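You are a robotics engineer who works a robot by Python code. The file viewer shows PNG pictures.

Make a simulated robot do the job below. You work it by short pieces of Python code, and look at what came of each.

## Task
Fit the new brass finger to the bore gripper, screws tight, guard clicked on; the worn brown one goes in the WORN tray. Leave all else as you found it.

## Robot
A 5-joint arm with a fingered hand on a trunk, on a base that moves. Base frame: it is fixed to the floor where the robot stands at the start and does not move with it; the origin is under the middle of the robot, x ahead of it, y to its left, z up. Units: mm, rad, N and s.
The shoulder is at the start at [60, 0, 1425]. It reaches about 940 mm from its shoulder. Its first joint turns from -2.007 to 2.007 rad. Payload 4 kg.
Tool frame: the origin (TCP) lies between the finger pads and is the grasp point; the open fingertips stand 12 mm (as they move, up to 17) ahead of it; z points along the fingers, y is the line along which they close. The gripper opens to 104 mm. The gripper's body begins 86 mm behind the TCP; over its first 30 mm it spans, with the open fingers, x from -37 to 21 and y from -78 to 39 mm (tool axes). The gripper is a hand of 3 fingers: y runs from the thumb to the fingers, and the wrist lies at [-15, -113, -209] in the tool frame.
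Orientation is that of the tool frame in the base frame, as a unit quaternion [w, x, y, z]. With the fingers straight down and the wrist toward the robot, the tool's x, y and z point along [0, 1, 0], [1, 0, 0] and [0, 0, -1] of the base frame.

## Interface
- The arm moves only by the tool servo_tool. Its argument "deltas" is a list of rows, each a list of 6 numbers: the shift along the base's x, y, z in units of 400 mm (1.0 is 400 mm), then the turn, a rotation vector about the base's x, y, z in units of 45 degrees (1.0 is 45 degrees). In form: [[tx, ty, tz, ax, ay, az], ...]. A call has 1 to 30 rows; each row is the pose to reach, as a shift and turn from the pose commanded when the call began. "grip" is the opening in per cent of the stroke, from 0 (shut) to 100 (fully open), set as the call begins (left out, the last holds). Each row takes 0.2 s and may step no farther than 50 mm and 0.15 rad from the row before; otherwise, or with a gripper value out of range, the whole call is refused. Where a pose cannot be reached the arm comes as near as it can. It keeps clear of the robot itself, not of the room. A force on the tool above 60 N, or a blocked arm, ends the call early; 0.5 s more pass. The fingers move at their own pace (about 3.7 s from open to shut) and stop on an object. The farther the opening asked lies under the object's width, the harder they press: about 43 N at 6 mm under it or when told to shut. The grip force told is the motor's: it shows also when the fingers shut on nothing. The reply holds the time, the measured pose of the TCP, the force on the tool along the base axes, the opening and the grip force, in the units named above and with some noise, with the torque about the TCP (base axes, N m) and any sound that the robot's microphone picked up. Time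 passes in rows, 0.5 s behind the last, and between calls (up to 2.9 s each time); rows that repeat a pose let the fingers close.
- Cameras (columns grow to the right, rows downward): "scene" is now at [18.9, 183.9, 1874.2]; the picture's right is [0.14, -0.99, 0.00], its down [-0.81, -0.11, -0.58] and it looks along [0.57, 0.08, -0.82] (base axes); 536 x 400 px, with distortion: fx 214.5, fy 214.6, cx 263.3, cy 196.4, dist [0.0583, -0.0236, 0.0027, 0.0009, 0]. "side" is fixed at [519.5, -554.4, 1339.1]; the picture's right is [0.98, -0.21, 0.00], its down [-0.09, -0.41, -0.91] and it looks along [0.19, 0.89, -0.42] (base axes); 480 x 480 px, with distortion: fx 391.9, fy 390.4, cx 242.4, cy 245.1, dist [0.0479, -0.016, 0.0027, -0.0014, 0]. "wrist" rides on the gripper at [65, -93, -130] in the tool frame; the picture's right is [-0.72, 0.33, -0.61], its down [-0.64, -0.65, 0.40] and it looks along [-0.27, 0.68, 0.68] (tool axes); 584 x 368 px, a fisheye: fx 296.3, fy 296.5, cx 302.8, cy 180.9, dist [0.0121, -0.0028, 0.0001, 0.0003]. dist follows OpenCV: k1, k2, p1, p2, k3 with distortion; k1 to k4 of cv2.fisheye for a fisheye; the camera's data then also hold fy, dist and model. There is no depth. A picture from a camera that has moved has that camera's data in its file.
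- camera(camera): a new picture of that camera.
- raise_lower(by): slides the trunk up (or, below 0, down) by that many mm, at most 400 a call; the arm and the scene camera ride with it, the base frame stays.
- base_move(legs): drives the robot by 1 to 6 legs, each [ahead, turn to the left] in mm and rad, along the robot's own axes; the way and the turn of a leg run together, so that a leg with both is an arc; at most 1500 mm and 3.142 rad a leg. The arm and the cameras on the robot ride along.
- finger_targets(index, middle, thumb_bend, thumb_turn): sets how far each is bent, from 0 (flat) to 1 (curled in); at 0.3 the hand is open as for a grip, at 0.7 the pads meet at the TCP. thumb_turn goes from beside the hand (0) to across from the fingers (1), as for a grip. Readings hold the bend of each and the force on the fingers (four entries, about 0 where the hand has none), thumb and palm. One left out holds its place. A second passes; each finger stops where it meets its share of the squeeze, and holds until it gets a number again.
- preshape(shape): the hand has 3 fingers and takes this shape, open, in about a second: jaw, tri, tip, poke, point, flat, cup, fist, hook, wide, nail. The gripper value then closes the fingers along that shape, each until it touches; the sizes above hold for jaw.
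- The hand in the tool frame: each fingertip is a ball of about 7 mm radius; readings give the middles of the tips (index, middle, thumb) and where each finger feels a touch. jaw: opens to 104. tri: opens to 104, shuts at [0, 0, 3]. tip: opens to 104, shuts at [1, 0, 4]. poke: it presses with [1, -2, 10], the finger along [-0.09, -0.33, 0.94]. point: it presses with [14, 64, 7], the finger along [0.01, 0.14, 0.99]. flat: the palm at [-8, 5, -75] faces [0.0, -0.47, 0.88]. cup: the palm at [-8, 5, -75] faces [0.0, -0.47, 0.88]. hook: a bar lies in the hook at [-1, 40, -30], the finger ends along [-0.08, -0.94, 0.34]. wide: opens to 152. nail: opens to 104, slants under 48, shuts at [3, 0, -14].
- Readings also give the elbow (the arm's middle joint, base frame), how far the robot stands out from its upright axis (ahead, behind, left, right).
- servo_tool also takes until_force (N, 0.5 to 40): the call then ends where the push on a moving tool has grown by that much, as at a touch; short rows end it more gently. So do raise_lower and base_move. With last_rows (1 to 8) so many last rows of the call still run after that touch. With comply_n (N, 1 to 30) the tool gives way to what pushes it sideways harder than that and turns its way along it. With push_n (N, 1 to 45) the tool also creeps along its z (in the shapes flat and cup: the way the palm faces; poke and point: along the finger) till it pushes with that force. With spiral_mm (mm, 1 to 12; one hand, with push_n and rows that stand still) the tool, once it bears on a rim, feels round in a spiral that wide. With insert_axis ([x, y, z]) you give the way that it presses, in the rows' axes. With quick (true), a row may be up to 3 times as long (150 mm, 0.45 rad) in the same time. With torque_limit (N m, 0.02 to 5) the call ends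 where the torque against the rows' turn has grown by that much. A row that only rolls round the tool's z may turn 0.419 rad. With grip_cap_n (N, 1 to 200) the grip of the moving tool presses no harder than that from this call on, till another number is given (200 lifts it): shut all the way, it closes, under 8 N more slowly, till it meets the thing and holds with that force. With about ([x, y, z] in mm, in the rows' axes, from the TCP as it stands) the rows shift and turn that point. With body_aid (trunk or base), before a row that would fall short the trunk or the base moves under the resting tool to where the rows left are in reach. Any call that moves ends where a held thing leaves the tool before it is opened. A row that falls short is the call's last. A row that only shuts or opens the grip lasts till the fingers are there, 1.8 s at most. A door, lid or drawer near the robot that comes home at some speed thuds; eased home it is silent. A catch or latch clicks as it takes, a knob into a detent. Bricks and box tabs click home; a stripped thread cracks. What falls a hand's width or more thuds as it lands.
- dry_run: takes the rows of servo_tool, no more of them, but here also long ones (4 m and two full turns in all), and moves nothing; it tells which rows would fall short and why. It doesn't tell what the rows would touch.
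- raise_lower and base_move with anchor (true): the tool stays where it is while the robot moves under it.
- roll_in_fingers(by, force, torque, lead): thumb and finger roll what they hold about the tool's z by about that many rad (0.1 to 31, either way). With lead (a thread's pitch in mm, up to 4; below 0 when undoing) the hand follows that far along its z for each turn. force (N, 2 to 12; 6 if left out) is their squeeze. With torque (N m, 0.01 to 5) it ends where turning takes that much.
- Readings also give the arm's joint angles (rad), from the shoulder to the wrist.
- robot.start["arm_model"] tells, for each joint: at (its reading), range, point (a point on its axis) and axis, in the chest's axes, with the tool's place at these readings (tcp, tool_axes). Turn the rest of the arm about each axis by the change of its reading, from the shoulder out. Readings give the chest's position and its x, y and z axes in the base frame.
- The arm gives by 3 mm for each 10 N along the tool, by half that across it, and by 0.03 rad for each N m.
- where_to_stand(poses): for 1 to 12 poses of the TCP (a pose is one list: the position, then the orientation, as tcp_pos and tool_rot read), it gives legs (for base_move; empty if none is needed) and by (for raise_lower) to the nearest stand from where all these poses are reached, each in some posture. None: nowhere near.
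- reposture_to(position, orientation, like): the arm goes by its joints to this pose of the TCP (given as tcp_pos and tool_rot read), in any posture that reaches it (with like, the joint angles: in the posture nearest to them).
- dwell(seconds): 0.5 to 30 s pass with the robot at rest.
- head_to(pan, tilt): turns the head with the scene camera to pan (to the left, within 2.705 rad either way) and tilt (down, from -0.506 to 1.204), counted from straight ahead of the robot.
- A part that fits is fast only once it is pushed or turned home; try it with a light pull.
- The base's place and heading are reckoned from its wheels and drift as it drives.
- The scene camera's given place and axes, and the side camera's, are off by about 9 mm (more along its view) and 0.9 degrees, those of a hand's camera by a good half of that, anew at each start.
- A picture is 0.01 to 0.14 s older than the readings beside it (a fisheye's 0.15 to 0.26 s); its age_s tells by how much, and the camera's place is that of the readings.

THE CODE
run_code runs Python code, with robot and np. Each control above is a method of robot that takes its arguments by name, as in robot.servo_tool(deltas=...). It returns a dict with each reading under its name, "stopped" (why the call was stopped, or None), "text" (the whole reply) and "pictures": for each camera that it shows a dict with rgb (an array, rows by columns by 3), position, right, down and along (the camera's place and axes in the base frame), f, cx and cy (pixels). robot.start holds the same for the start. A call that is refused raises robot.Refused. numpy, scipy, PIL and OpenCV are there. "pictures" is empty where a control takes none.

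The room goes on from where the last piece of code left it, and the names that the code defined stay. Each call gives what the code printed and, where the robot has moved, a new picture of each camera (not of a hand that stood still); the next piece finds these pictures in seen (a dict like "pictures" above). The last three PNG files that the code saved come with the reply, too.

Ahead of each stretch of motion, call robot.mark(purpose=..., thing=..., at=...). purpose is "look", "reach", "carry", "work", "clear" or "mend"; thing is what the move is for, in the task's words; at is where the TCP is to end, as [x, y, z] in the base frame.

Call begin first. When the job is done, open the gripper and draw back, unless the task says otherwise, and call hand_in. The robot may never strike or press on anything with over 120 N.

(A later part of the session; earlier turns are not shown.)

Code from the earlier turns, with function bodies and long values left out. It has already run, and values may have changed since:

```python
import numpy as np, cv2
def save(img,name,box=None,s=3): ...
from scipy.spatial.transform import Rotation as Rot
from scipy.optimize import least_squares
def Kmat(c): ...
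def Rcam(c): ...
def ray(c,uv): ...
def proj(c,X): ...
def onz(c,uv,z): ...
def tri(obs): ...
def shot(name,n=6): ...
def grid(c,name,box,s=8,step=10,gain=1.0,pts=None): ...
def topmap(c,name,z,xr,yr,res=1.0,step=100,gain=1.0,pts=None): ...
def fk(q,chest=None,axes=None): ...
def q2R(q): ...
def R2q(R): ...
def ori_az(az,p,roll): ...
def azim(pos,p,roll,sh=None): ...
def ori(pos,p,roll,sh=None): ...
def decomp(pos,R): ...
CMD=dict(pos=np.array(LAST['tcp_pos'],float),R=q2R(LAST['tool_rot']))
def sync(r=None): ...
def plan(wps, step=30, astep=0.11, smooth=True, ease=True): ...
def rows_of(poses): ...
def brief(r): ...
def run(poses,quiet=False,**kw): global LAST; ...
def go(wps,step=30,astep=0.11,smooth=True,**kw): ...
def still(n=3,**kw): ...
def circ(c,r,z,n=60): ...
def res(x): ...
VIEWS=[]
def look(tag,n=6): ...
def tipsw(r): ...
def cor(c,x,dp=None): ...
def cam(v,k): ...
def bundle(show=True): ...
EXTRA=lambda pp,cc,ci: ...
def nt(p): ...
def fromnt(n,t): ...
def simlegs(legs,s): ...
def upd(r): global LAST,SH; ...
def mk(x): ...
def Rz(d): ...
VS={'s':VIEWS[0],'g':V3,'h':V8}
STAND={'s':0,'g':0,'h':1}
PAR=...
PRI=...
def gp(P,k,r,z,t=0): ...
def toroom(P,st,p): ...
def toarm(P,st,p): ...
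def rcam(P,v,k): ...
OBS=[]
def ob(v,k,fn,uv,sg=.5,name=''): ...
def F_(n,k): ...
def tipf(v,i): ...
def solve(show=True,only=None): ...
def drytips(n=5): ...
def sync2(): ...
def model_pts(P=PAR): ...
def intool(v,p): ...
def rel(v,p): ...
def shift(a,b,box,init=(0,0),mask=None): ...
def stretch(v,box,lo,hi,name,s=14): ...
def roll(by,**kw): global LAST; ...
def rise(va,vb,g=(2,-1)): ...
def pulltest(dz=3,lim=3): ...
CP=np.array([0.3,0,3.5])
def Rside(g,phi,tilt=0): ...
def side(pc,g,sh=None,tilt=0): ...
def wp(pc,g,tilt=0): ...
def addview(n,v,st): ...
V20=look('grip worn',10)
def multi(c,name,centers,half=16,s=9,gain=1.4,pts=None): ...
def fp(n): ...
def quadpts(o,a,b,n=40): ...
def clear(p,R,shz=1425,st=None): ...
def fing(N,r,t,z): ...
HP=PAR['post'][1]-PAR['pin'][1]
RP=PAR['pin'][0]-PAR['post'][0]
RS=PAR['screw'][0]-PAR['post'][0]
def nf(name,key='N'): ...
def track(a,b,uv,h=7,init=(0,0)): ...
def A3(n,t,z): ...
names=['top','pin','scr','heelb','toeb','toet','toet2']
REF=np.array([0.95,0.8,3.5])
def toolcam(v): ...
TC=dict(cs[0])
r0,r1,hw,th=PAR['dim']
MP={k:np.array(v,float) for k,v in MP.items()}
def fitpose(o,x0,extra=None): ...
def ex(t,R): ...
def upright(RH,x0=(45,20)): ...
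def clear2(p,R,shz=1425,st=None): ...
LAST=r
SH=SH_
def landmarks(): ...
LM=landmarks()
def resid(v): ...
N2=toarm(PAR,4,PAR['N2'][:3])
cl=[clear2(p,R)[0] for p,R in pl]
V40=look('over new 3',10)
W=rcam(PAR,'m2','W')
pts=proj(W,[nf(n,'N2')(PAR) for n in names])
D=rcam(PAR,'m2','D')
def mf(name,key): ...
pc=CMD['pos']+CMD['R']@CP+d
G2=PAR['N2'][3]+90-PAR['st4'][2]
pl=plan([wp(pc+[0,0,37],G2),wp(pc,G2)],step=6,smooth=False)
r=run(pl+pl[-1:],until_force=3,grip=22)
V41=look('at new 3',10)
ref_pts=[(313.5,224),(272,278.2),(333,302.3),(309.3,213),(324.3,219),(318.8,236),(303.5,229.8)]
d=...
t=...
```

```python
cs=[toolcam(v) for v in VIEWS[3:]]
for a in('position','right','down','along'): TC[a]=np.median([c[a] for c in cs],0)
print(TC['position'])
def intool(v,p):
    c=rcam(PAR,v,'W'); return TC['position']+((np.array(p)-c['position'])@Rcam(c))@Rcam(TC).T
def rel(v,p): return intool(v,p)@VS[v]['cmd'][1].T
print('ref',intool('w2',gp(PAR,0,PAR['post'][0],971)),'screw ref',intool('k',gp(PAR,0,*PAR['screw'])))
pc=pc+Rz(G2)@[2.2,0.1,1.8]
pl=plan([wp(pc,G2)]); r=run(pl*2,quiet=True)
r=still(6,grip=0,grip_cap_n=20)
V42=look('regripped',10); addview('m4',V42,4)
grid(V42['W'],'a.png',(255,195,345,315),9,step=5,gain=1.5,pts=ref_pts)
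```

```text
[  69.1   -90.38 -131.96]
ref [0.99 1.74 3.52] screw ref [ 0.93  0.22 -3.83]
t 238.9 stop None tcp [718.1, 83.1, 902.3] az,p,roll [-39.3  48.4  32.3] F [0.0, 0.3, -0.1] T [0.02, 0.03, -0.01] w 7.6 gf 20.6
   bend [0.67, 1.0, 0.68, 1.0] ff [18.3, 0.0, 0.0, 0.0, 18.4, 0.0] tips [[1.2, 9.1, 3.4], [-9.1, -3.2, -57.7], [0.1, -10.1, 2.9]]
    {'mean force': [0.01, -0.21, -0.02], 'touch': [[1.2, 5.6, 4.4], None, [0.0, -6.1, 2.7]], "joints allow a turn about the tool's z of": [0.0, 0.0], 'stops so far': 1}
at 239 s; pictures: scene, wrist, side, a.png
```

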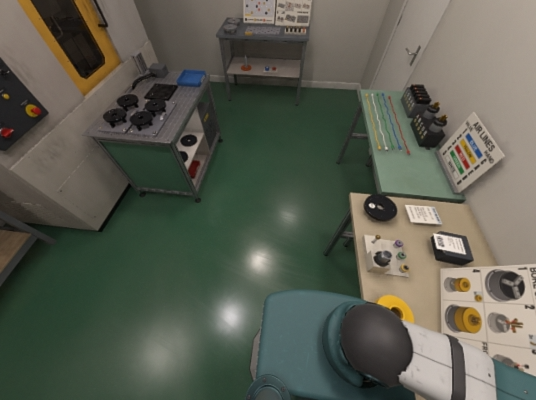

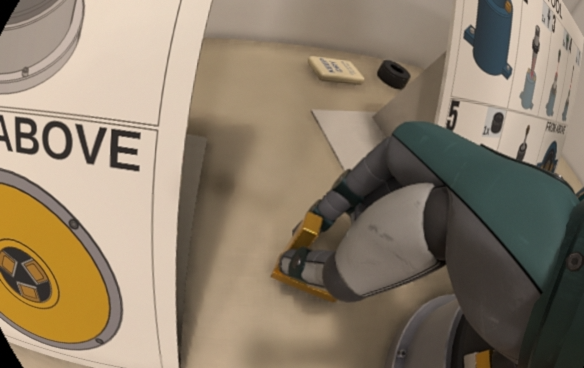

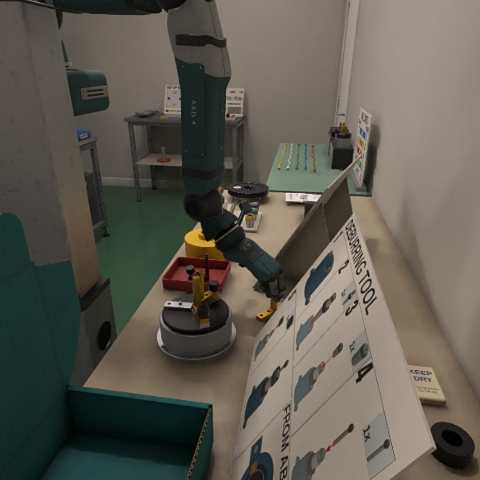

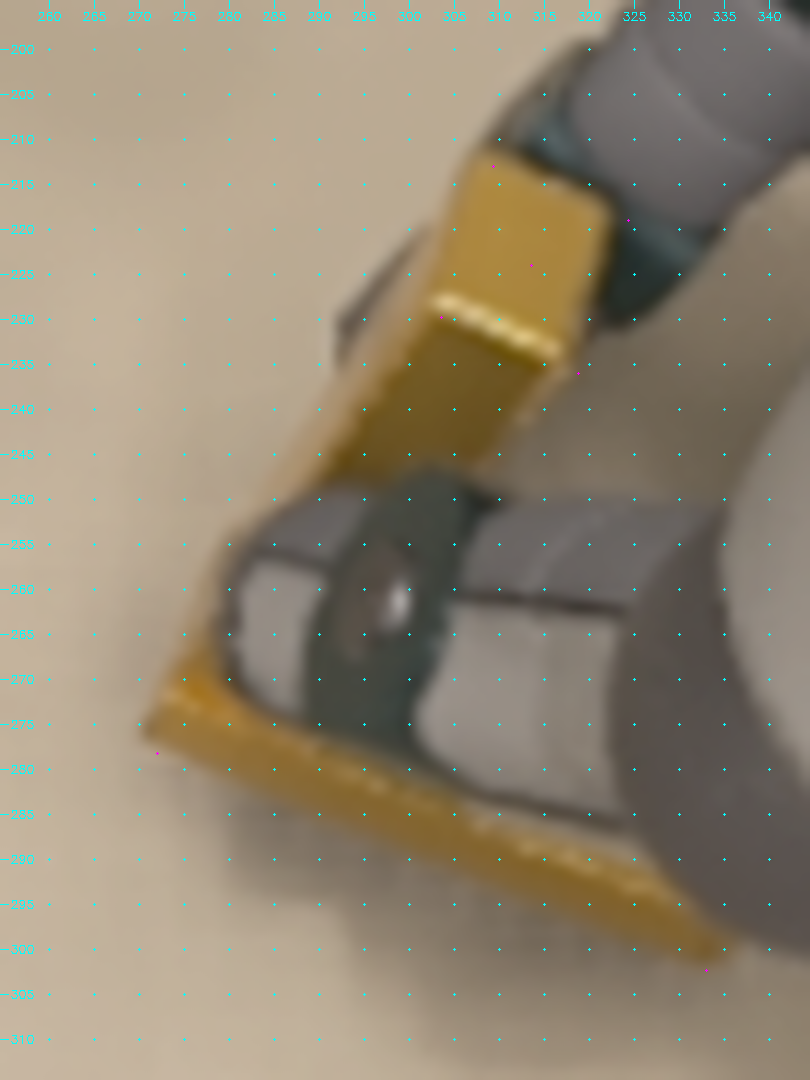

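```python
p=CMD['pos'].copy(); R=CMD['R'].copy(); _,PI3,RO3=decomp(p,R); print(PI3,RO3); FLAT=dict(p=p.copy(),R=R.copy())
robot.mark(purpose='carry',thing='new brass finger',at=[float(v) for v in toarm(PAR,4,gp(PAR,0,PAR['post'][0],974))])
pl=plan([(p+[0,0,12],PI3,RO3)],step=5)
r=run(pl,quiet=True)
pl=plan([(A3(635,350,1060),PI3,RO3),(A3(540,345,1085),PI3,RO3)],step=24)
cl=[clear2(p,R)[0] for p,R in pl]; print([min(v for v in c.values()) for c in cl])
r=run(pl+pl[-1:])
V43=look('travel',10); addview('m5',V43,4)
def inhand(va,vb):
    a,b=va['W']['rgb'],vb['W']['rgb']
    def yel(im): 
        im=im.astype(float); y=(im[...,0]-im[...,2])/(im[...,0]+im[...,2]+10); return np.repeat(y[...,None]*255,3,2)
    a,b=yel(a),yel(b)
    print('top',shift(a,b,(302,208,326,226)),'heel',shift(a,b,(265,268,280,284)),'toe',shift(a,b,(324,295,340,307)))
inhand(V42,V43)
new_pts=[(312,222.5),(270,276),(332.5,302),(307.7,211),(323,217.3),(317,234.5),(301.8,228)]
grid(V43['W'],'a.png',(255,195,345,315),9,step=5,gain=1.5,pts=new_pts)
```

```text
48.304727766565044 32.24405168930228
[(41, 'knuckles'), (44, 'pip'), (49, 'pip'), (55, 'pip'), (64, 'pip'), (76, 'pip'), (92, 'pip'), (108, 'pip'), (110, 'pip'), (105, 'pip'), (103, 'pip')]
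t 242.9 stop None tcp [620.6, 112.6, 1083.9] az,p,roll [-44.9  48.3  32.2] F [-0.1, 0.6, -1.6] T [-0.01, 0.02, -0.01] w 7.6 gf 20.3
   bend [0.67, 1.0, 0.68, 1.0] ff [18.0, 0.1, 0.1, 0.0, 17.9, 0.0] tips [[1.2, 9.1, 3.4], [-9.1, -2.7, -59.1], [0.8, -9.6, 2.9]]
    {'touch': [[0.6, 5.7, 4.0], None, [1.0, -6.1, 2.1]], "joints allow a turn about the tool's z of": [0.0, 0.0], 'stops so far': 1}
top [1.98 0.54] heel [-2.68 -1.02] toe [ 6.47 10.63]
at 243 s; pictures: scene, wrist, side, a.png
```

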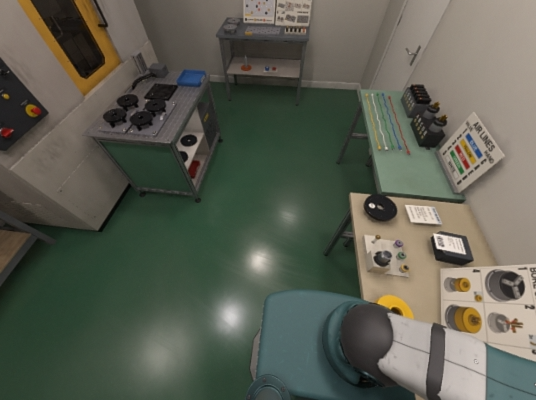

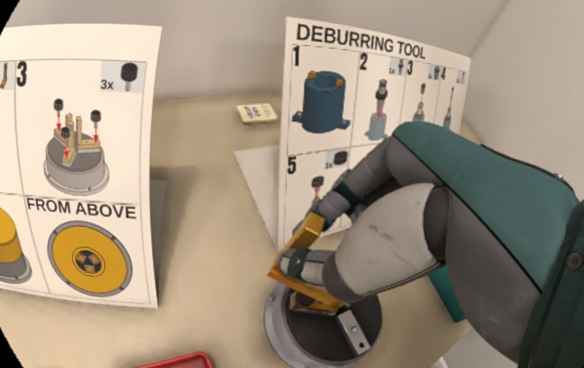

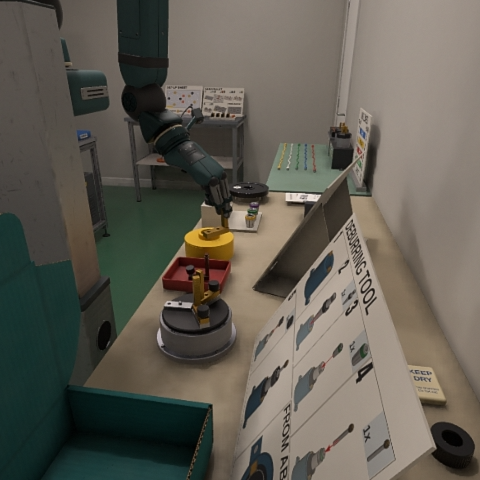

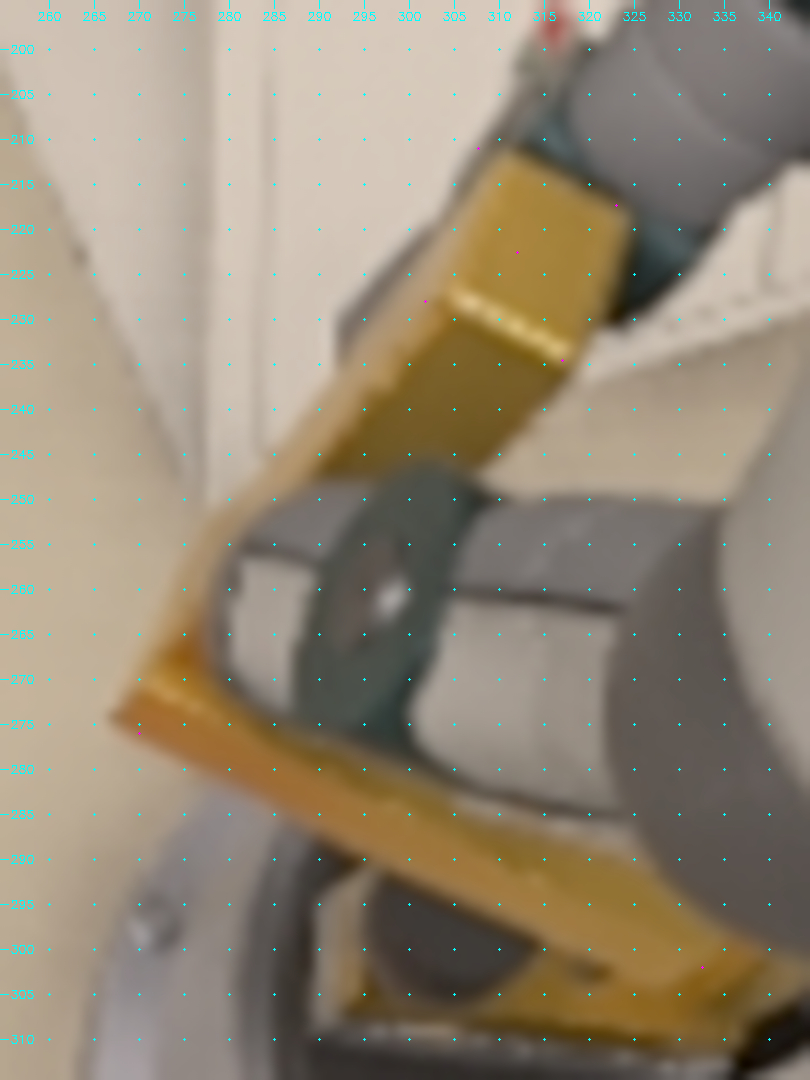

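```python
c=toroom(PAR,4,np.r_[LAST['chest position'][:2],0]); h=np.degrees(LAST['robot x, y, heading'][2])+PAR['st4'][2]+20; print(nt(c),h)
r=robot.base_move(legs=[[420,-0.14]]); upd(r); print(r['stopped'],r['robot x, y, heading'])
c=toroom(PAR,4,np.r_[LAST['chest position'][:2],0]); h=np.degrees(LAST['robot x, y, heading'][2])+PAR['st4'][2]+20; print(nt(c),h)
sync2(); a=np.radians(-20-7)
r=go([(np.r_[SH+480*np.array([np.cos(a),np.sin(a)]),1075],PI3,RO3)],step=26)
r=robot.base_move(legs=[[0,float(np.radians(25-h))]]); upd(r); brief(r); print(r['robot x, y, heading'],nt(toroom(PAR,4,np.r_[SH,0])))
V44=look('at L2',10); PAR['st5']=PAR['st4']*[1,.5,.5]; PRI['st5']=(0,[40,40,4]); addview('l1',V44,5); ST=5
grid(V44['W'],'a.png',(255,195,345,315),9,step=5,gain=1.5,pts=new_pts)
```

```text
[152.23 407.41   0.  ] 89.7553041717745
None [479.2, 699.8, 1.027]
[182.11 831.62   0.  ] 81.84848659896913
t 247.8 stop None tcp [937.4, 534.6, 1075.4] az,p,roll [-31.   48.5  32. ] F [0.8, -0.8, -0.6] T [-0.02, -0.01, 0.01] w 7.7 gf 19.7
   bend [0.67, 1.0, 0.68, 1.0] ff [18.9, 0.0, 0.0, 0.0, 18.8, 0.0] tips [[1.2, 9.1, 3.4], [-9.1, -2.7, -59.1], [-0.1, -9.8, 2.6]]
    {'touch': [[1.0, 6.4, 4.0], None, [-0.2, -5.3, 2.9]], "joints allow a turn about the tool's z of": [0.0, 0.0], 'stops so far': 1}
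t 250.6 stop None tcp [611.7, 228.6, 1074.5] az,p,roll [-85.1  48.4  32.5] F [0.2, 0.0, -0.2] T [0.0, 0.0, -0.01] w 7.7 gf 19.7
   bend [0.67, 1.0, 0.68, 1.0] ff [18.9, 0.1, 0.0, 0.0, 18.9, 0.1] tips [[1.2, 9.1, 3.4], [-9.1, -2.7, -59.1], [-0.1, -9.8, 2.6]]
    {'touch': [[1.2, 7.1, 3.9], None, [0.5, -5.0, 3.4]], 'stops so far': 1}
[480.9, 696.9, 0.073] [234.61 857.21   0.  ]
at 251 s; pictures: scene, wrist, side, a.png
```

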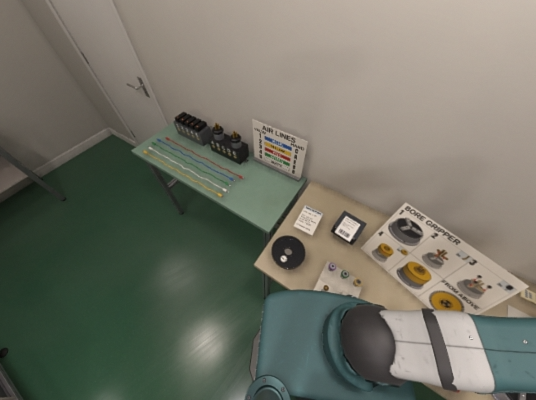

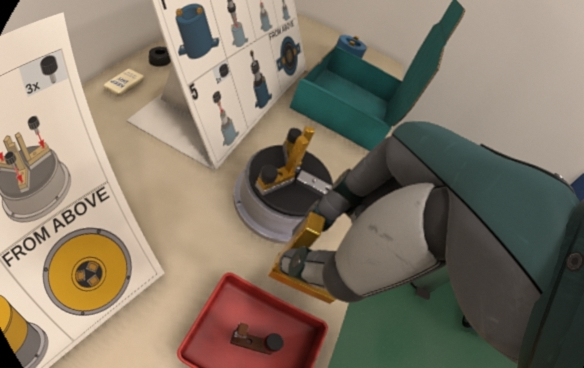

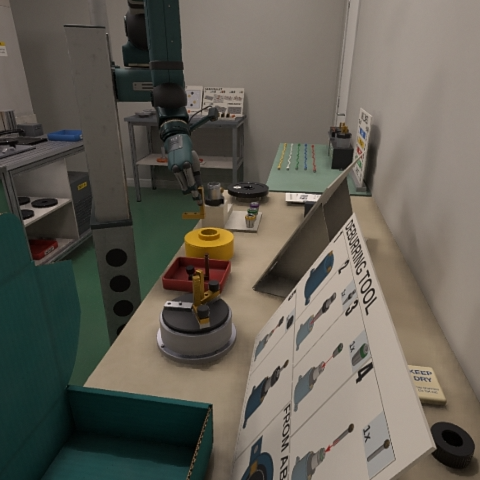

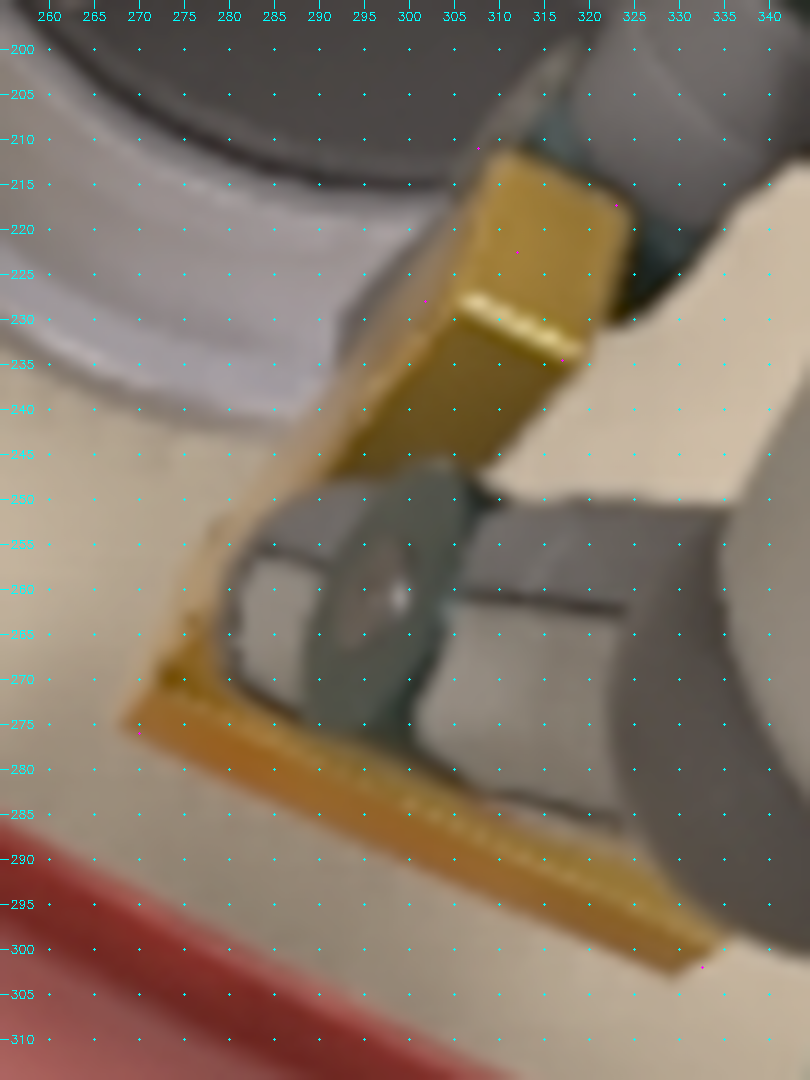

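```python
multi(V44['W'],'a.png',[(164,273),(269,173),(294,135),(274,342),(303,137),(315,184),(242,332),(57,13)],half=15,s=9,gain=1.6)
grid(V44['D'],'b.png',(165,175,225,235),12,step=5,gain=1.5)
```

```text
at 251 s; pictures: a.png, b.png
```

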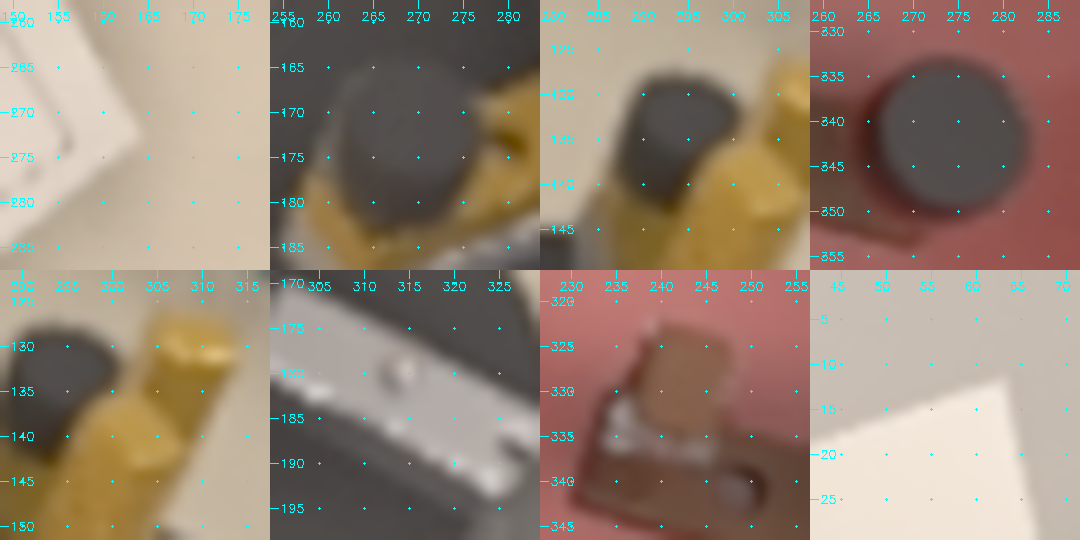

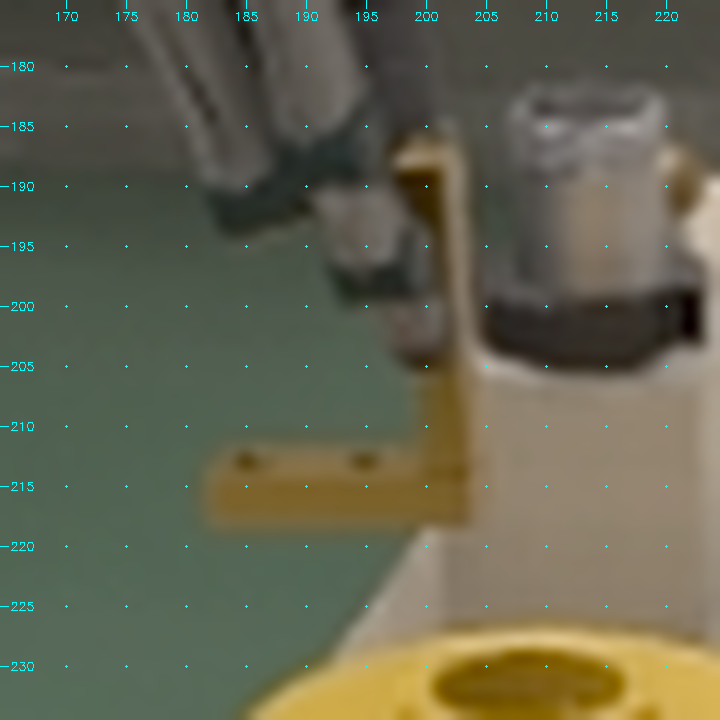

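```python
LM.update(post1=F_('post',1),post2=F_('post',2),wtop=fp('wtop'),pin1=F_('pin',1),pin2=F_('pin',2))
for n,uv,sg in [('cardc',(164.3,273),1),('scr1',(269.5,171.3),.7),('scr2',(294.7,131.7),.7),('wscr',(274.8,341.2),1),('post1',(302.6,139.2),.7),('post2',(308.6,129),.7),('wtop',(242.6,328.7),1),('cardt',(63.2,11.2),2)]: ob('l1','W',LM[n],uv,sg,n)
ob('l1','D',tipf('l1',0),(199,202),.7,'tip0')
s=solve(show=False,only=['st5','dvl1']); print(PAR['st5'],PAR['dvl1']); resid('l1'); print('shoulder',nt(toroom(PAR,5,np.r_[SH,0])))
# in-hand pose: flat on the table gives the picking bias
Rf=FLAT['R'].T@Rz(PAR['N2'][3]-PAR['st4'][2]); keys=['top','heelb','toeb','t01','t11','t10','t00']
def f(t): return np.r_[np.concatenate([proj(TC,t+Rf@MP[k])-uv for k,uv in zip(keys,new_pts)]),((t+Rf@[0,0,-28.5])[1]-1.0)/.3]
s=least_squares(f,[10,0,-23]); tf=s.x; BIAS={k:proj(TC,tf+Rf@MP[k])-uv for k,uv in zip(keys,new_pts)}; print(tf,tf+Rf@[0,0,-28.5],BIAS)
cpm=Rf.T@(CP-tf); print('contact in model',cpm)
def held(o):
    ex=lambda t,R:[(t+R@cpm-CP)/[.7,.3,.5],(Rot.from_matrix(Rf.T@R).as_rotvec())/np.radians([1,6,1.5])]
    t,R=fitpose([(k,np.array(uv)+BIAS[k],.5) for k,uv in o],np.r_[tf,Rot.from_matrix(Rf).as_rotvec()],ex)
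    print('rot vs flat (side, toe-down, yaw)',np.degrees(Rot.from_matrix(Rf.T@R).as_rotvec())); return t,R
tH,RH=held([('top',(314.6,222.6)),('heelb',(267.3,275)),('toeb',(329.3,303.4)),('t01',(310,210.5)),('t11',(325.5,217))])
HOLE=np.array([RP,0,-HP-th])
def fitpose_hand(target_room,yaw_room):
    tg=toarm(PAR,ST,target_room); ya=np.radians(yaw_room-PAR['st%d'%ST][2])
    def f(x):
        R=ori(x[:3],x[3],x[4]); M=R@RH
        return np.r_[x[:3]+R@(tH+RH@HOLE)-tg,M[2,1]*100,(M[1,0]*np.cos(ya)-M[0,0]*np.sin(ya))*100]
    x=least_squares(f,np.r_[tg+[0,0,40],48,30]).x; M=ori(x[:3],x[3],x[4])@RH
    return (x[:3],x[3],x[4]),np.degrees(np.arcsin(-M[2,0]))
SEAT=gp(PAR,0,PAR['pin'][0],PAR['pin'][1]-th); print(SEAT)
print(fitpose_hand(SEAT,PAR['G'][2]))
```

```text
[-8.35 21.07  0.95] [-0.01  0.02 -0.45]
cardc W [-0.34  0.47]; scr1 W [-0.06 -0.93]; scr2 W [0.49 0.62]; wscr W [-0.25 -0.36]; post1 W [-0.22 -0.08]; post2 W [ 0.25 -0.12]; wtop W [-0.4   0.14]; cardt W [-1.14  1.34]; tip0 D [ 1.47 -0.44]; 
shoulder [241.5  858.36   0.  ]
[ 11.06   1.15 -23.11] [0.94 1.15 3.53] {'top': array([ 0.43, -0.17]), 'heelb': array([-0.14, -0.32]), 'toeb': array([-0.37,  2.59]), 't01': array([ 0.96, -0.74]), 't11': array([0.08, 0.23]), 't10': array([-0.65,  0.4 ]), 't00': array([-0.62, -0.66])}
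contact in model [  0.61  -1.15 -28.7 ]
res [-0.34 -0.8   0.66  0.39 -0.46 -0.56  0.62  0.31 -0.5   0.91  0.36  0.14 -0.65 -1.12  0.39 -0.58]
rot vs flat (side, toe-down, yaw) [-1.12  2.33 -0.86]
[538.09  73.62 933.78]
((array([560.54,  48.54, 973.15]), np.float64(49.07211952190827), np.float64(25.226454544299063)), np.float64(-2.2281896626976305))
at 251 s; pictures: none, as the robot has not moved
```

```python
BIAS['toeb']=np.array([-.3,0.]); BIAS['heelb']=np.array([-.2,0.])
def held(o):
    ex=lambda t,R:[(t+R@cpm-CP)/[.7,.4,.7],(Rot.from_matrix(Rf.T@R).as_rotvec())/np.radians([1.5,6,5])]
    t,R=fitpose([(k,np.array(uv)+BIAS[k],.5) for k,uv in o],np.r_[tf,Rot.from_matrix(Rf).as_rotvec()],ex)
    print('rot vs flat (side, toe-down, yaw)',np.degrees(Rot.from_matrix(Rf.T@R).as_rotvec())); return t,R
tH,RH=held([('top',(314.6,222.6)),('heelb',(267.3,275)),('toeb',(329.3,303.4)),('t01',(310,210.5)),('t11',(325.5,217))])
(pS,piS,roS),tilt=fitpose_hand(SEAT,PAR['G'][2]); print(pS,piS,roS,tilt)
PSI=PAR['G'][2]-PAR['st5'][2]; U=Rz(PSI)[:,0]
sync2()
pl=plan([(pS+U*14+[0,10,88],piS,roS),(pS+U*12+[0,0,25],piS,roS)],step=18)
print(robot.dry_run(deltas=rows_of(pl))['text'][:100])
robot.mark(purpose='carry',thing='new brass finger',at=[float(v) for v in pS])
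r=run(pl+pl[-1:])
V45=look('hover seat',10); addview('l2',V45,5); PRI['dvl2']=(0,[3,3,1.3])
W=rcam(PAR,'l2','W')
def jawpts(): return [gp(PAR,0,PAR['post'][0]+a,PAR['pin'][1]-th,b) for a,b in ((r0,-hw),(r1,-hw),(RP,0),(RS,0))]
grid(V45['W'],'a.png',(160,160,345,325),6,gain=1.6,pts=np.r_[proj(W,np.r_[[LM[n](PAR) for n in('post1','post2','scr1','scr2','pin1')],jawpts()]),proj(TC,[tH+RH@MP[k] for k in keys])])
D=rcam(PAR,'l2','D')
def heldroom(v,pts): 
    r_=VS[v]['r']; return toroom(PAR,STAND[v],r_['tcp_pos']+PAR['dv'+v]+(tH+np.array(pts)@RH.T)@VS[v]['cmd'][1].T)
grid(D,'b.png',(145,240,220,320),12,step=5,gain=1.6,pts=proj(D,heldroom('l2',[MP['pin'],MP['scr'],MP['toeb2'],MP['heelb2']])))
```

```text
res [ 0.25 -0.52  0.21 -0.08 -0.05  0.01  0.17  0.55 -0.68  0.29  0.46  0.21 -0.41 -0.71  0.49  0.33]
rot vs flat (side, toe-down, yaw) [-1.06  2.96  1.66]
[558.78  49.35 973.84] 48.291124627900636 28.23256176737263 0.5024981461400955
every row is in reach
fingertips at the last pose, as now bent (base frame): [[546.0, 44.0, 996.0], 
t 253.8 stop None tcp [548.4, 57.1, 998.8] az,p,roll [-91.8  48.4  28.4] F [-0.4, -0.1, -0.6] T [-0.01, -0.02, -0.01] w 7.7 gf 19.9
   bend [0.67, 1.0, 0.68, 1.0] ff [18.9, 0.0, 0.1, 0.0, 18.9, 0.0] tips [[1.2, 9.1, 3.4], [-9.1, -2.7, -59.1], [-0.1, -9.8, 2.6]]
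    {'touch': [[1.4, 6.8, 4.2], None, [0.0, -5.3, 3.3]], "joints allow a turn about the tool's z of": [0.0, 0.0], 'stops so far': 1}
at 254 s; pictures: scene, wrist, side, a.png, b.png
```

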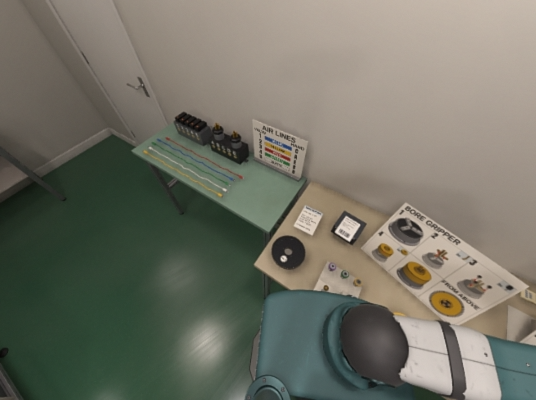

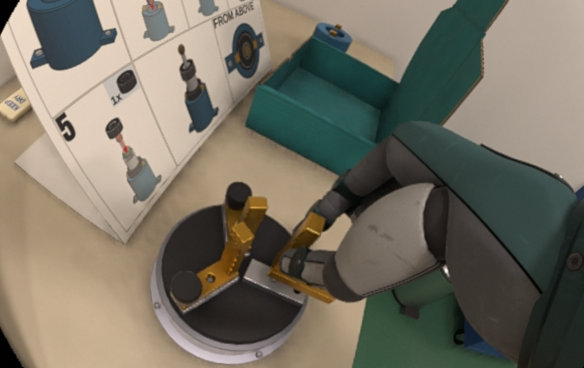

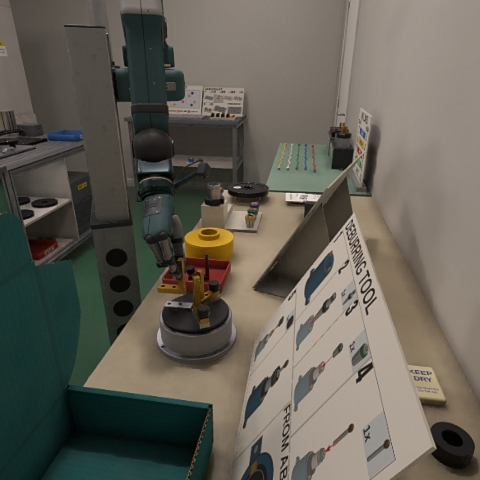

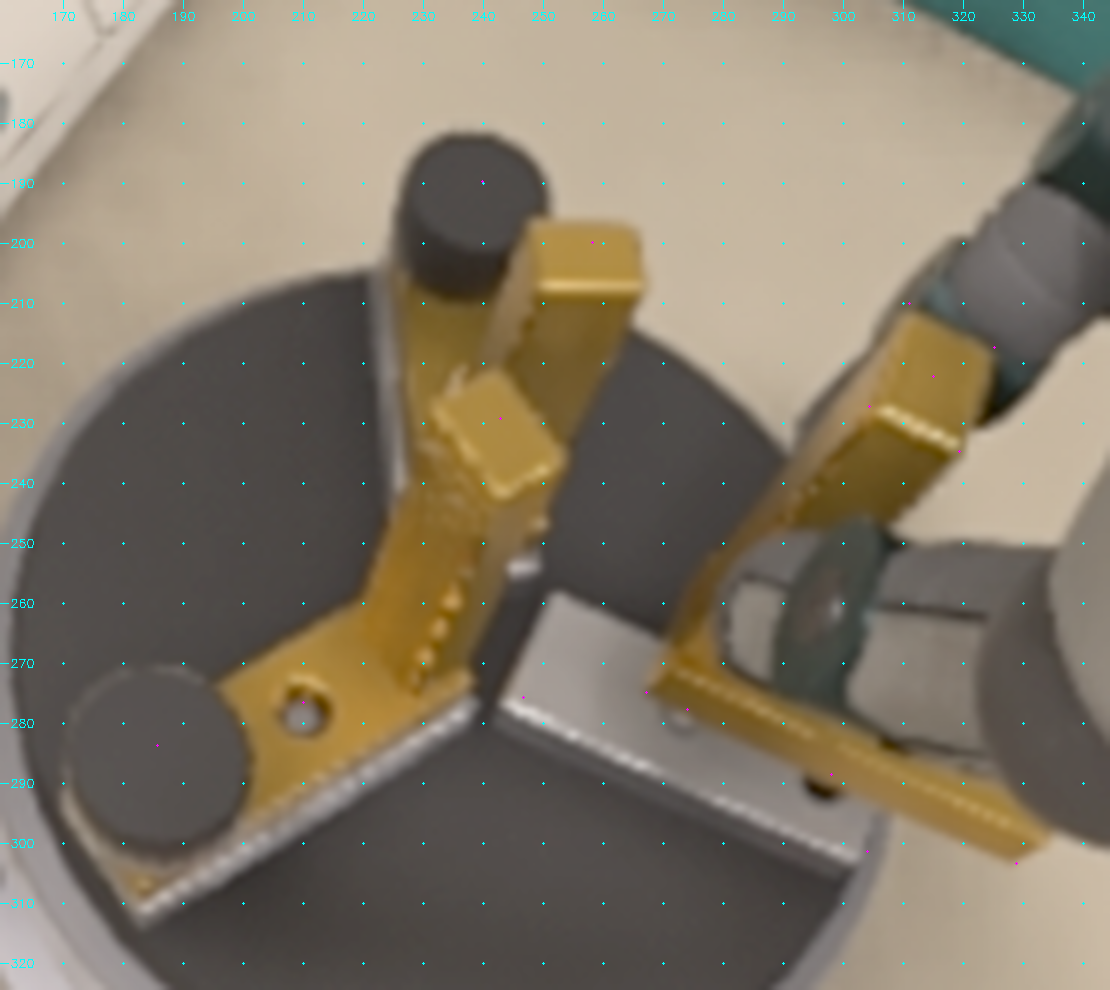

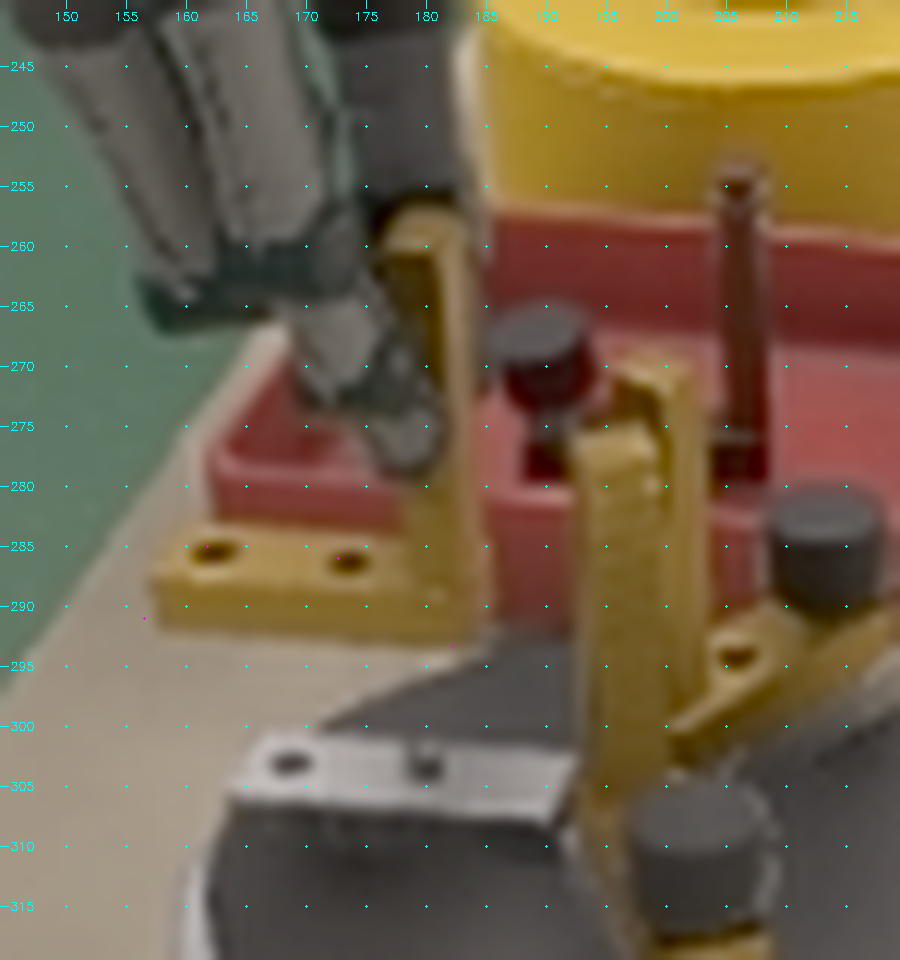

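```python
for n,uv,sg in [('scr1',(185.7,285.7),.6),('scr2',(239,191.8),.7),('post1',(242.6,231.7),.5),('post2',(257.5,201.6),.5),('pin1',(210,277.8),.5)]: ob('l2','W',LM[n],uv,sg,n)
s=solve(show=False,only=['dvl2']); print(PAR['dvl2']); resid('l2')
def roompose(v,ow,od):
    W=rcam(PAR,v,'W'); D=rcam(PAR,v,'D'); M0=Rz(PAR['st%d'%ST][2])@VS[v]['cmd'][1]@RH; h0=heldroom(v,[HOLE])[0]
    def f(x):
        M=Rot.from_rotvec(x[3:]).as_matrix()@M0; P=lambda k:x[:3]+M@(MP[k]-HOLE)
        return np.concatenate([(proj(W,P(k))-uv-BIAS.get(k,0))/.5 for k,uv in ow]+[(proj(D,P(k))-uv)/.3 for k,uv in od]+[x[3:]/np.radians(2),(x[:3]-h0)/3])
    s=least_squares(f,np.r_[h0,0,0,0],loss='soft_l1'); M=Rot.from_rotvec(s.x[3:]).as_matrix()@M0; Rs=Rz(PAR['G'][2])
    print('res',s.fun[:-6]); print('hole - seat (radial out, tangential, up)',(s.x[:3]-SEAT)@Rs,'prior',(h0-SEAT)@Rs,'rot (side,toe-down,yaw)',np.degrees(Rot.from_matrix(Rs.T@M).as_rotvec()))
    return s.x[:3],M
h,M=roompose('l2',[('top',(315,222.5)),('heelb',(267.3,274.8)),('toeb',(329,303.3))],[('pin',(173.5,286.3)),('scr',(162.2,285.5)),('top',(179.8,258.5))])
d=(SEAT+[0,0,9]-h)@Rz(PAR['st5'][2]); print(d)
p=CMD['pos']+d
pl=plan([(p+[0,0,7],piS,roS),(p,piS,roS)],step=5,smooth=False)
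r=run(pl+pl[-1:]*2,until_force=2.5)
V46=look('just over seat',12); addview('l3',V46,5); PAR['dvl3']=PAR['dvl2'].copy(); PRI['dvl3']=(PAR['dvl2'].copy(),1.5)
W=rcam(PAR,'l3','W')
grid(V46['W'],'a.png',(175,160,345,325),6,gain=1.6,pts=np.r_[proj(W,np.r_[[LM[n](PAR) for n in('post1','post2','scr1','scr2','pin1')],jawpts()]),proj(TC,[tH+RH@MP[k] for k in keys])])
D=rcam(PAR,'l3','D')
grid(D,'b.png',(155,255,205,320),16,step=5,gain=1.6,pts=proj(D,[gp(PAR,0,PAR['pin'][0],PAR['pin'][1]+9),gp(PAR,0,PAR['screw'][0],PAR['pin'][1]+9),gp(PAR,0,PAR['post'][0],PAR['post'][1]+9)]+jawpts()[2:]))
```

```text
[-0.04 -0.84  0.95]
scr1 W [-0.12 -0.18]; scr2 W [ 0.52 -0.44]; post1 W [-0.17 -0.33]; post2 W [0.27 0.33]; pin1 W [-0.17  0.38]; 
res [-0.32  0.13 -0.09 -0.03  0.09 -0.26 -0.48 -0.23  0.68 -0.54 -1.29  0.39]
hole - seat (radial out, tangential, up) [11.01 -2.8  25.16] prior [12.25 -2.83 25.91] rot (side,toe-down,yaw) [ 0.12  0.82 -0.95]
[  9.22  -6.64 -16.16]
t 255.9 stop None tcp [556.8, 48.5, 983.0] az,p,roll [-91.1  48.3  28.2] F [-0.2, 0.2, -1.4] T [-0.01, -0.02, 0.02] w 7.7 gf 20.0
   bend [0.67, 1.0, 0.68, 1.0] ff [18.8, 0.1, 0.0, 0.0, 18.9, 0.0] tips [[1.2, 9.1, 3.4], [-9.1, -2.7, -59.1], [-0.1, -9.8, 2.6]]
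    {'mean force': [0.29, -0.19, -1.29], 'touch': [[0.8, 6.9, 3.7], None, [0.5, -4.4, 3.3]], "joints allow a turn about the tool's z of": [0.0, 0.0], 'stops so far': 1}
at 256 s; pictures: scene, wrist, side, a.png, b.png
```

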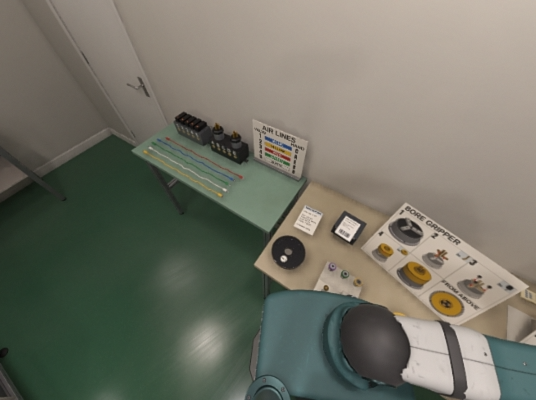

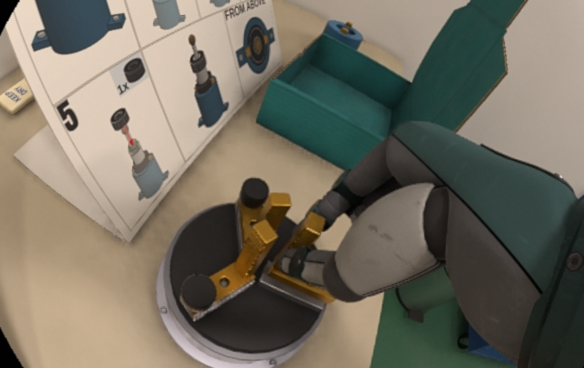

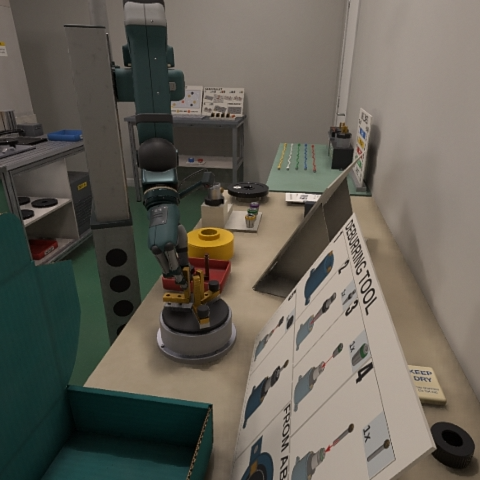

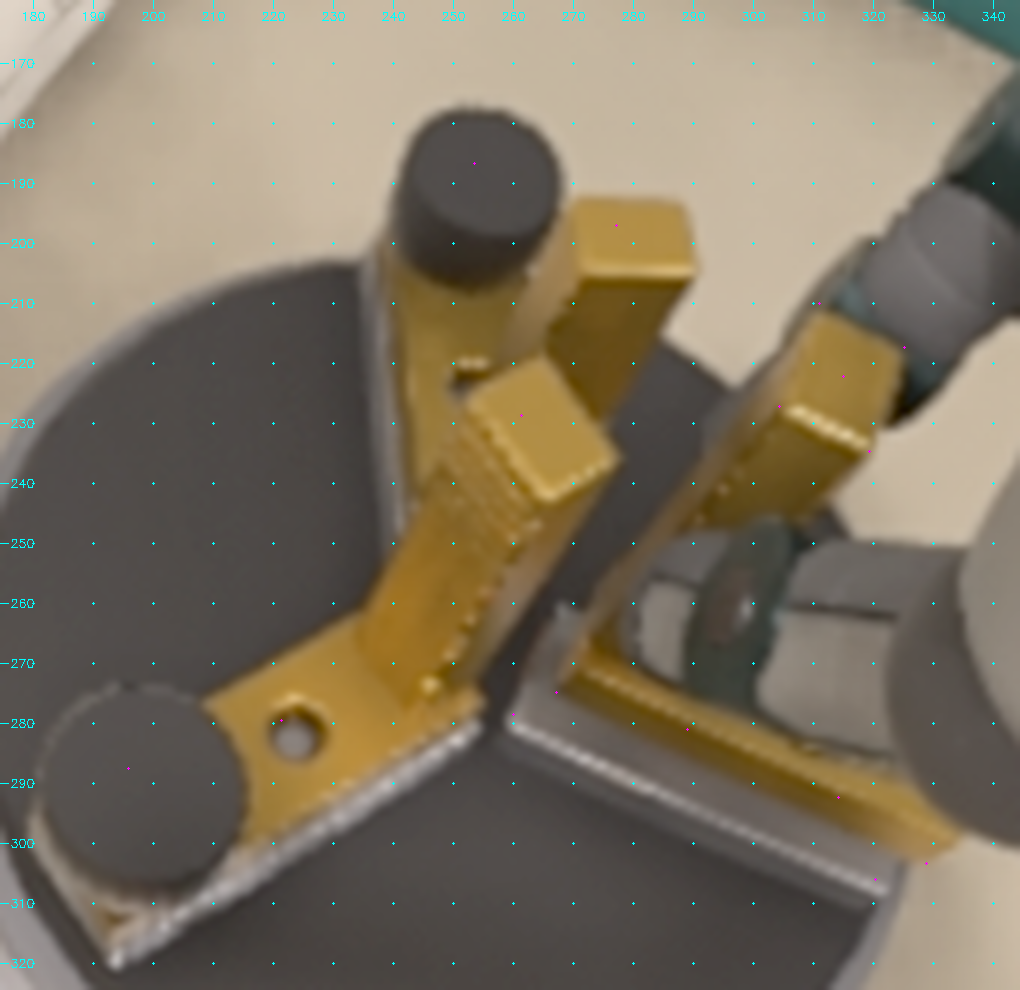

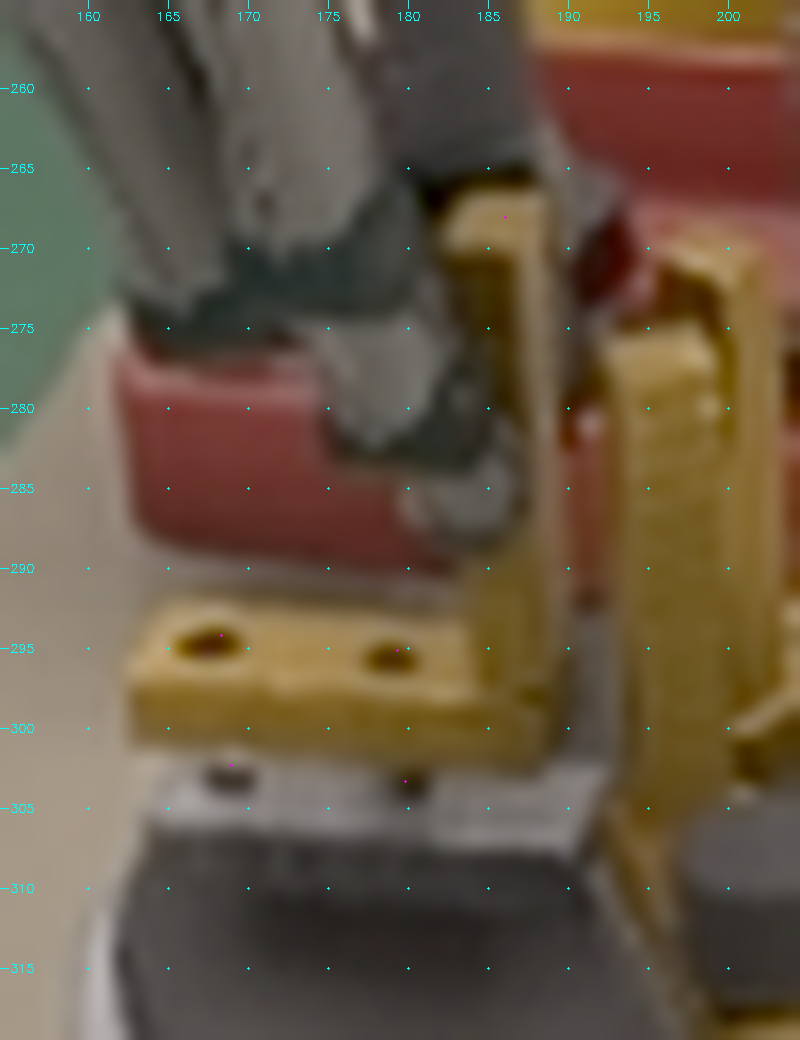

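```python
for n,uv,sg in [('scr1',(198.2,290.2),.6),('scr2',(255.5,188.3),.7),('post1',(264.8,231),.5),('post2',(279.8,199.2),.5),('pin1',(224.2,281.6),.5)]: ob('l3','W',LM[n],uv,sg,n)
s=solve(show=False,only=['dvl3']); print(PAR['dvl3']); resid('l3')
h,M=roompose('l3',[('top',(314.7,222.5)),('heelb',(267.3,274.8)),('toeb',(329,303.3))],[('pin',(179,295.6)),('scr',(167.6,294.7)),('top',(185.5,268.1))])
W=rcam(PAR,'l3','W'); print('jaw corners model',proj(W,jawpts()[:2]),'seen edge (259,279.7) (321.5,307.8)')
W=rcam(PAR,'w2','W'); print('ref: model',proj(W,jawpts()[:2])+[0.3,1.7],'seen jaw (267.5,276.8) (332,305.5), worn foot (272,278.2) (333,302.3)')
```

```text
[ 1.59 -2.04  0.81]
scr1 W [ 0.29 -0.27]; scr2 W [0.28 0.06]; post1 W [-0.31  0.13]; post2 W [ 0.28 -0.04]; pin1 W [-0.47 -0.01]; 
res [-0.1   0.15 -0.24 -0.15  0.29 -0.18 -0.41 -0.29  0.9  -0.26 -0.47  0.5 ]
hole - seat (radial out, tangential, up) [0.4  1.33 9.05] prior [-0.7   2.79  9.97] rot (side,toe-down,yaw) [ 0.25  0.52 -0.08]
jaw corners model [[262.38 280.4 ]
 [322.7  307.69]] seen edge (259,279.7) (321.5,307.8)
ref: model [[270.2  276.39]
 [332.19 305.62]] seen jaw (267.5,276.8) (332,305.5), worn foot (272,278.2) (333,302.3)
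at 256 s; pictures: none, as the robot has not moved
```

```python
p=CMD['pos']+Rz(PSI)@[-0.6,-1.15,0]; R=ori(p,piS,roS); Z9=p[2]
robot.mark(purpose='work',thing='new brass finger',at=[float(v) for v in p-[0,0,9]])
r=run([(p-[0,0,z],R) for z in (.5,1.5,2.5,3.3,4,4.7,5.4,6.1,7,8,9,10,11,12)],until_force=2.5)
if r['stopped']: sync2(); CMD['R']=R.copy()
print('went down',Z9-CMD['pos'][2])
V47=look('on seat',12); addview('l4',V47,5)
grid(V47['W'],'a.png',(175,160,345,325),6,gain=1.6,pts=proj(TC,[tH+RH@MP[k] for k in keys]))
D=rcam(PAR,'l4','D')
grid(D,'b.png',(155,255,205,320),16,step=5,gain=1.6,pts=proj(D,[gp(PAR,0,PAR['pin'][0],PAR['pin'][1]),gp(PAR,0,PAR['screw'][0],PAR['pin'][1]),gp(PAR,0,PAR['post'][0],PAR['post'][1])]))
```

```text
t 258.0 stop stopped in row 8: the force on the tool changed by as much as was asked; the commanded pose now lies on the row's line, as far along as the tool got tcp [558.5, 48.9, 979.0] az,p,roll [-90.9  48.3  28.4] F [-0.1, -1.4, 0.2] T [0.03, 0.0, -0.02] w 7.6 gf 19.8
   bend [0.66, 1.0, 0.67, 1.0] ff [19.1, 0.0, 0.0, 0.0, 19.2, 0.0] tips [[1.1, 10.8, 3.9], [-9.1, -2.7, -59.1], [0.2, -10.2, 2.6]]
    {'touch': [[0.7, 7.4, 3.5], None, [1.6, -5.3, 2.3]], "joints allow a turn about the tool's z of": [0.0, 0.0], 'stops so far': 1, 'stopped in row 8': "the force on the tool changed by as much as was asked; the commanded pose now lies on the row's line, as far along as the tool got"}
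went down 3.3650147811306397
at 258 s; pictures: scene, wrist, side, a.png, b.png
```

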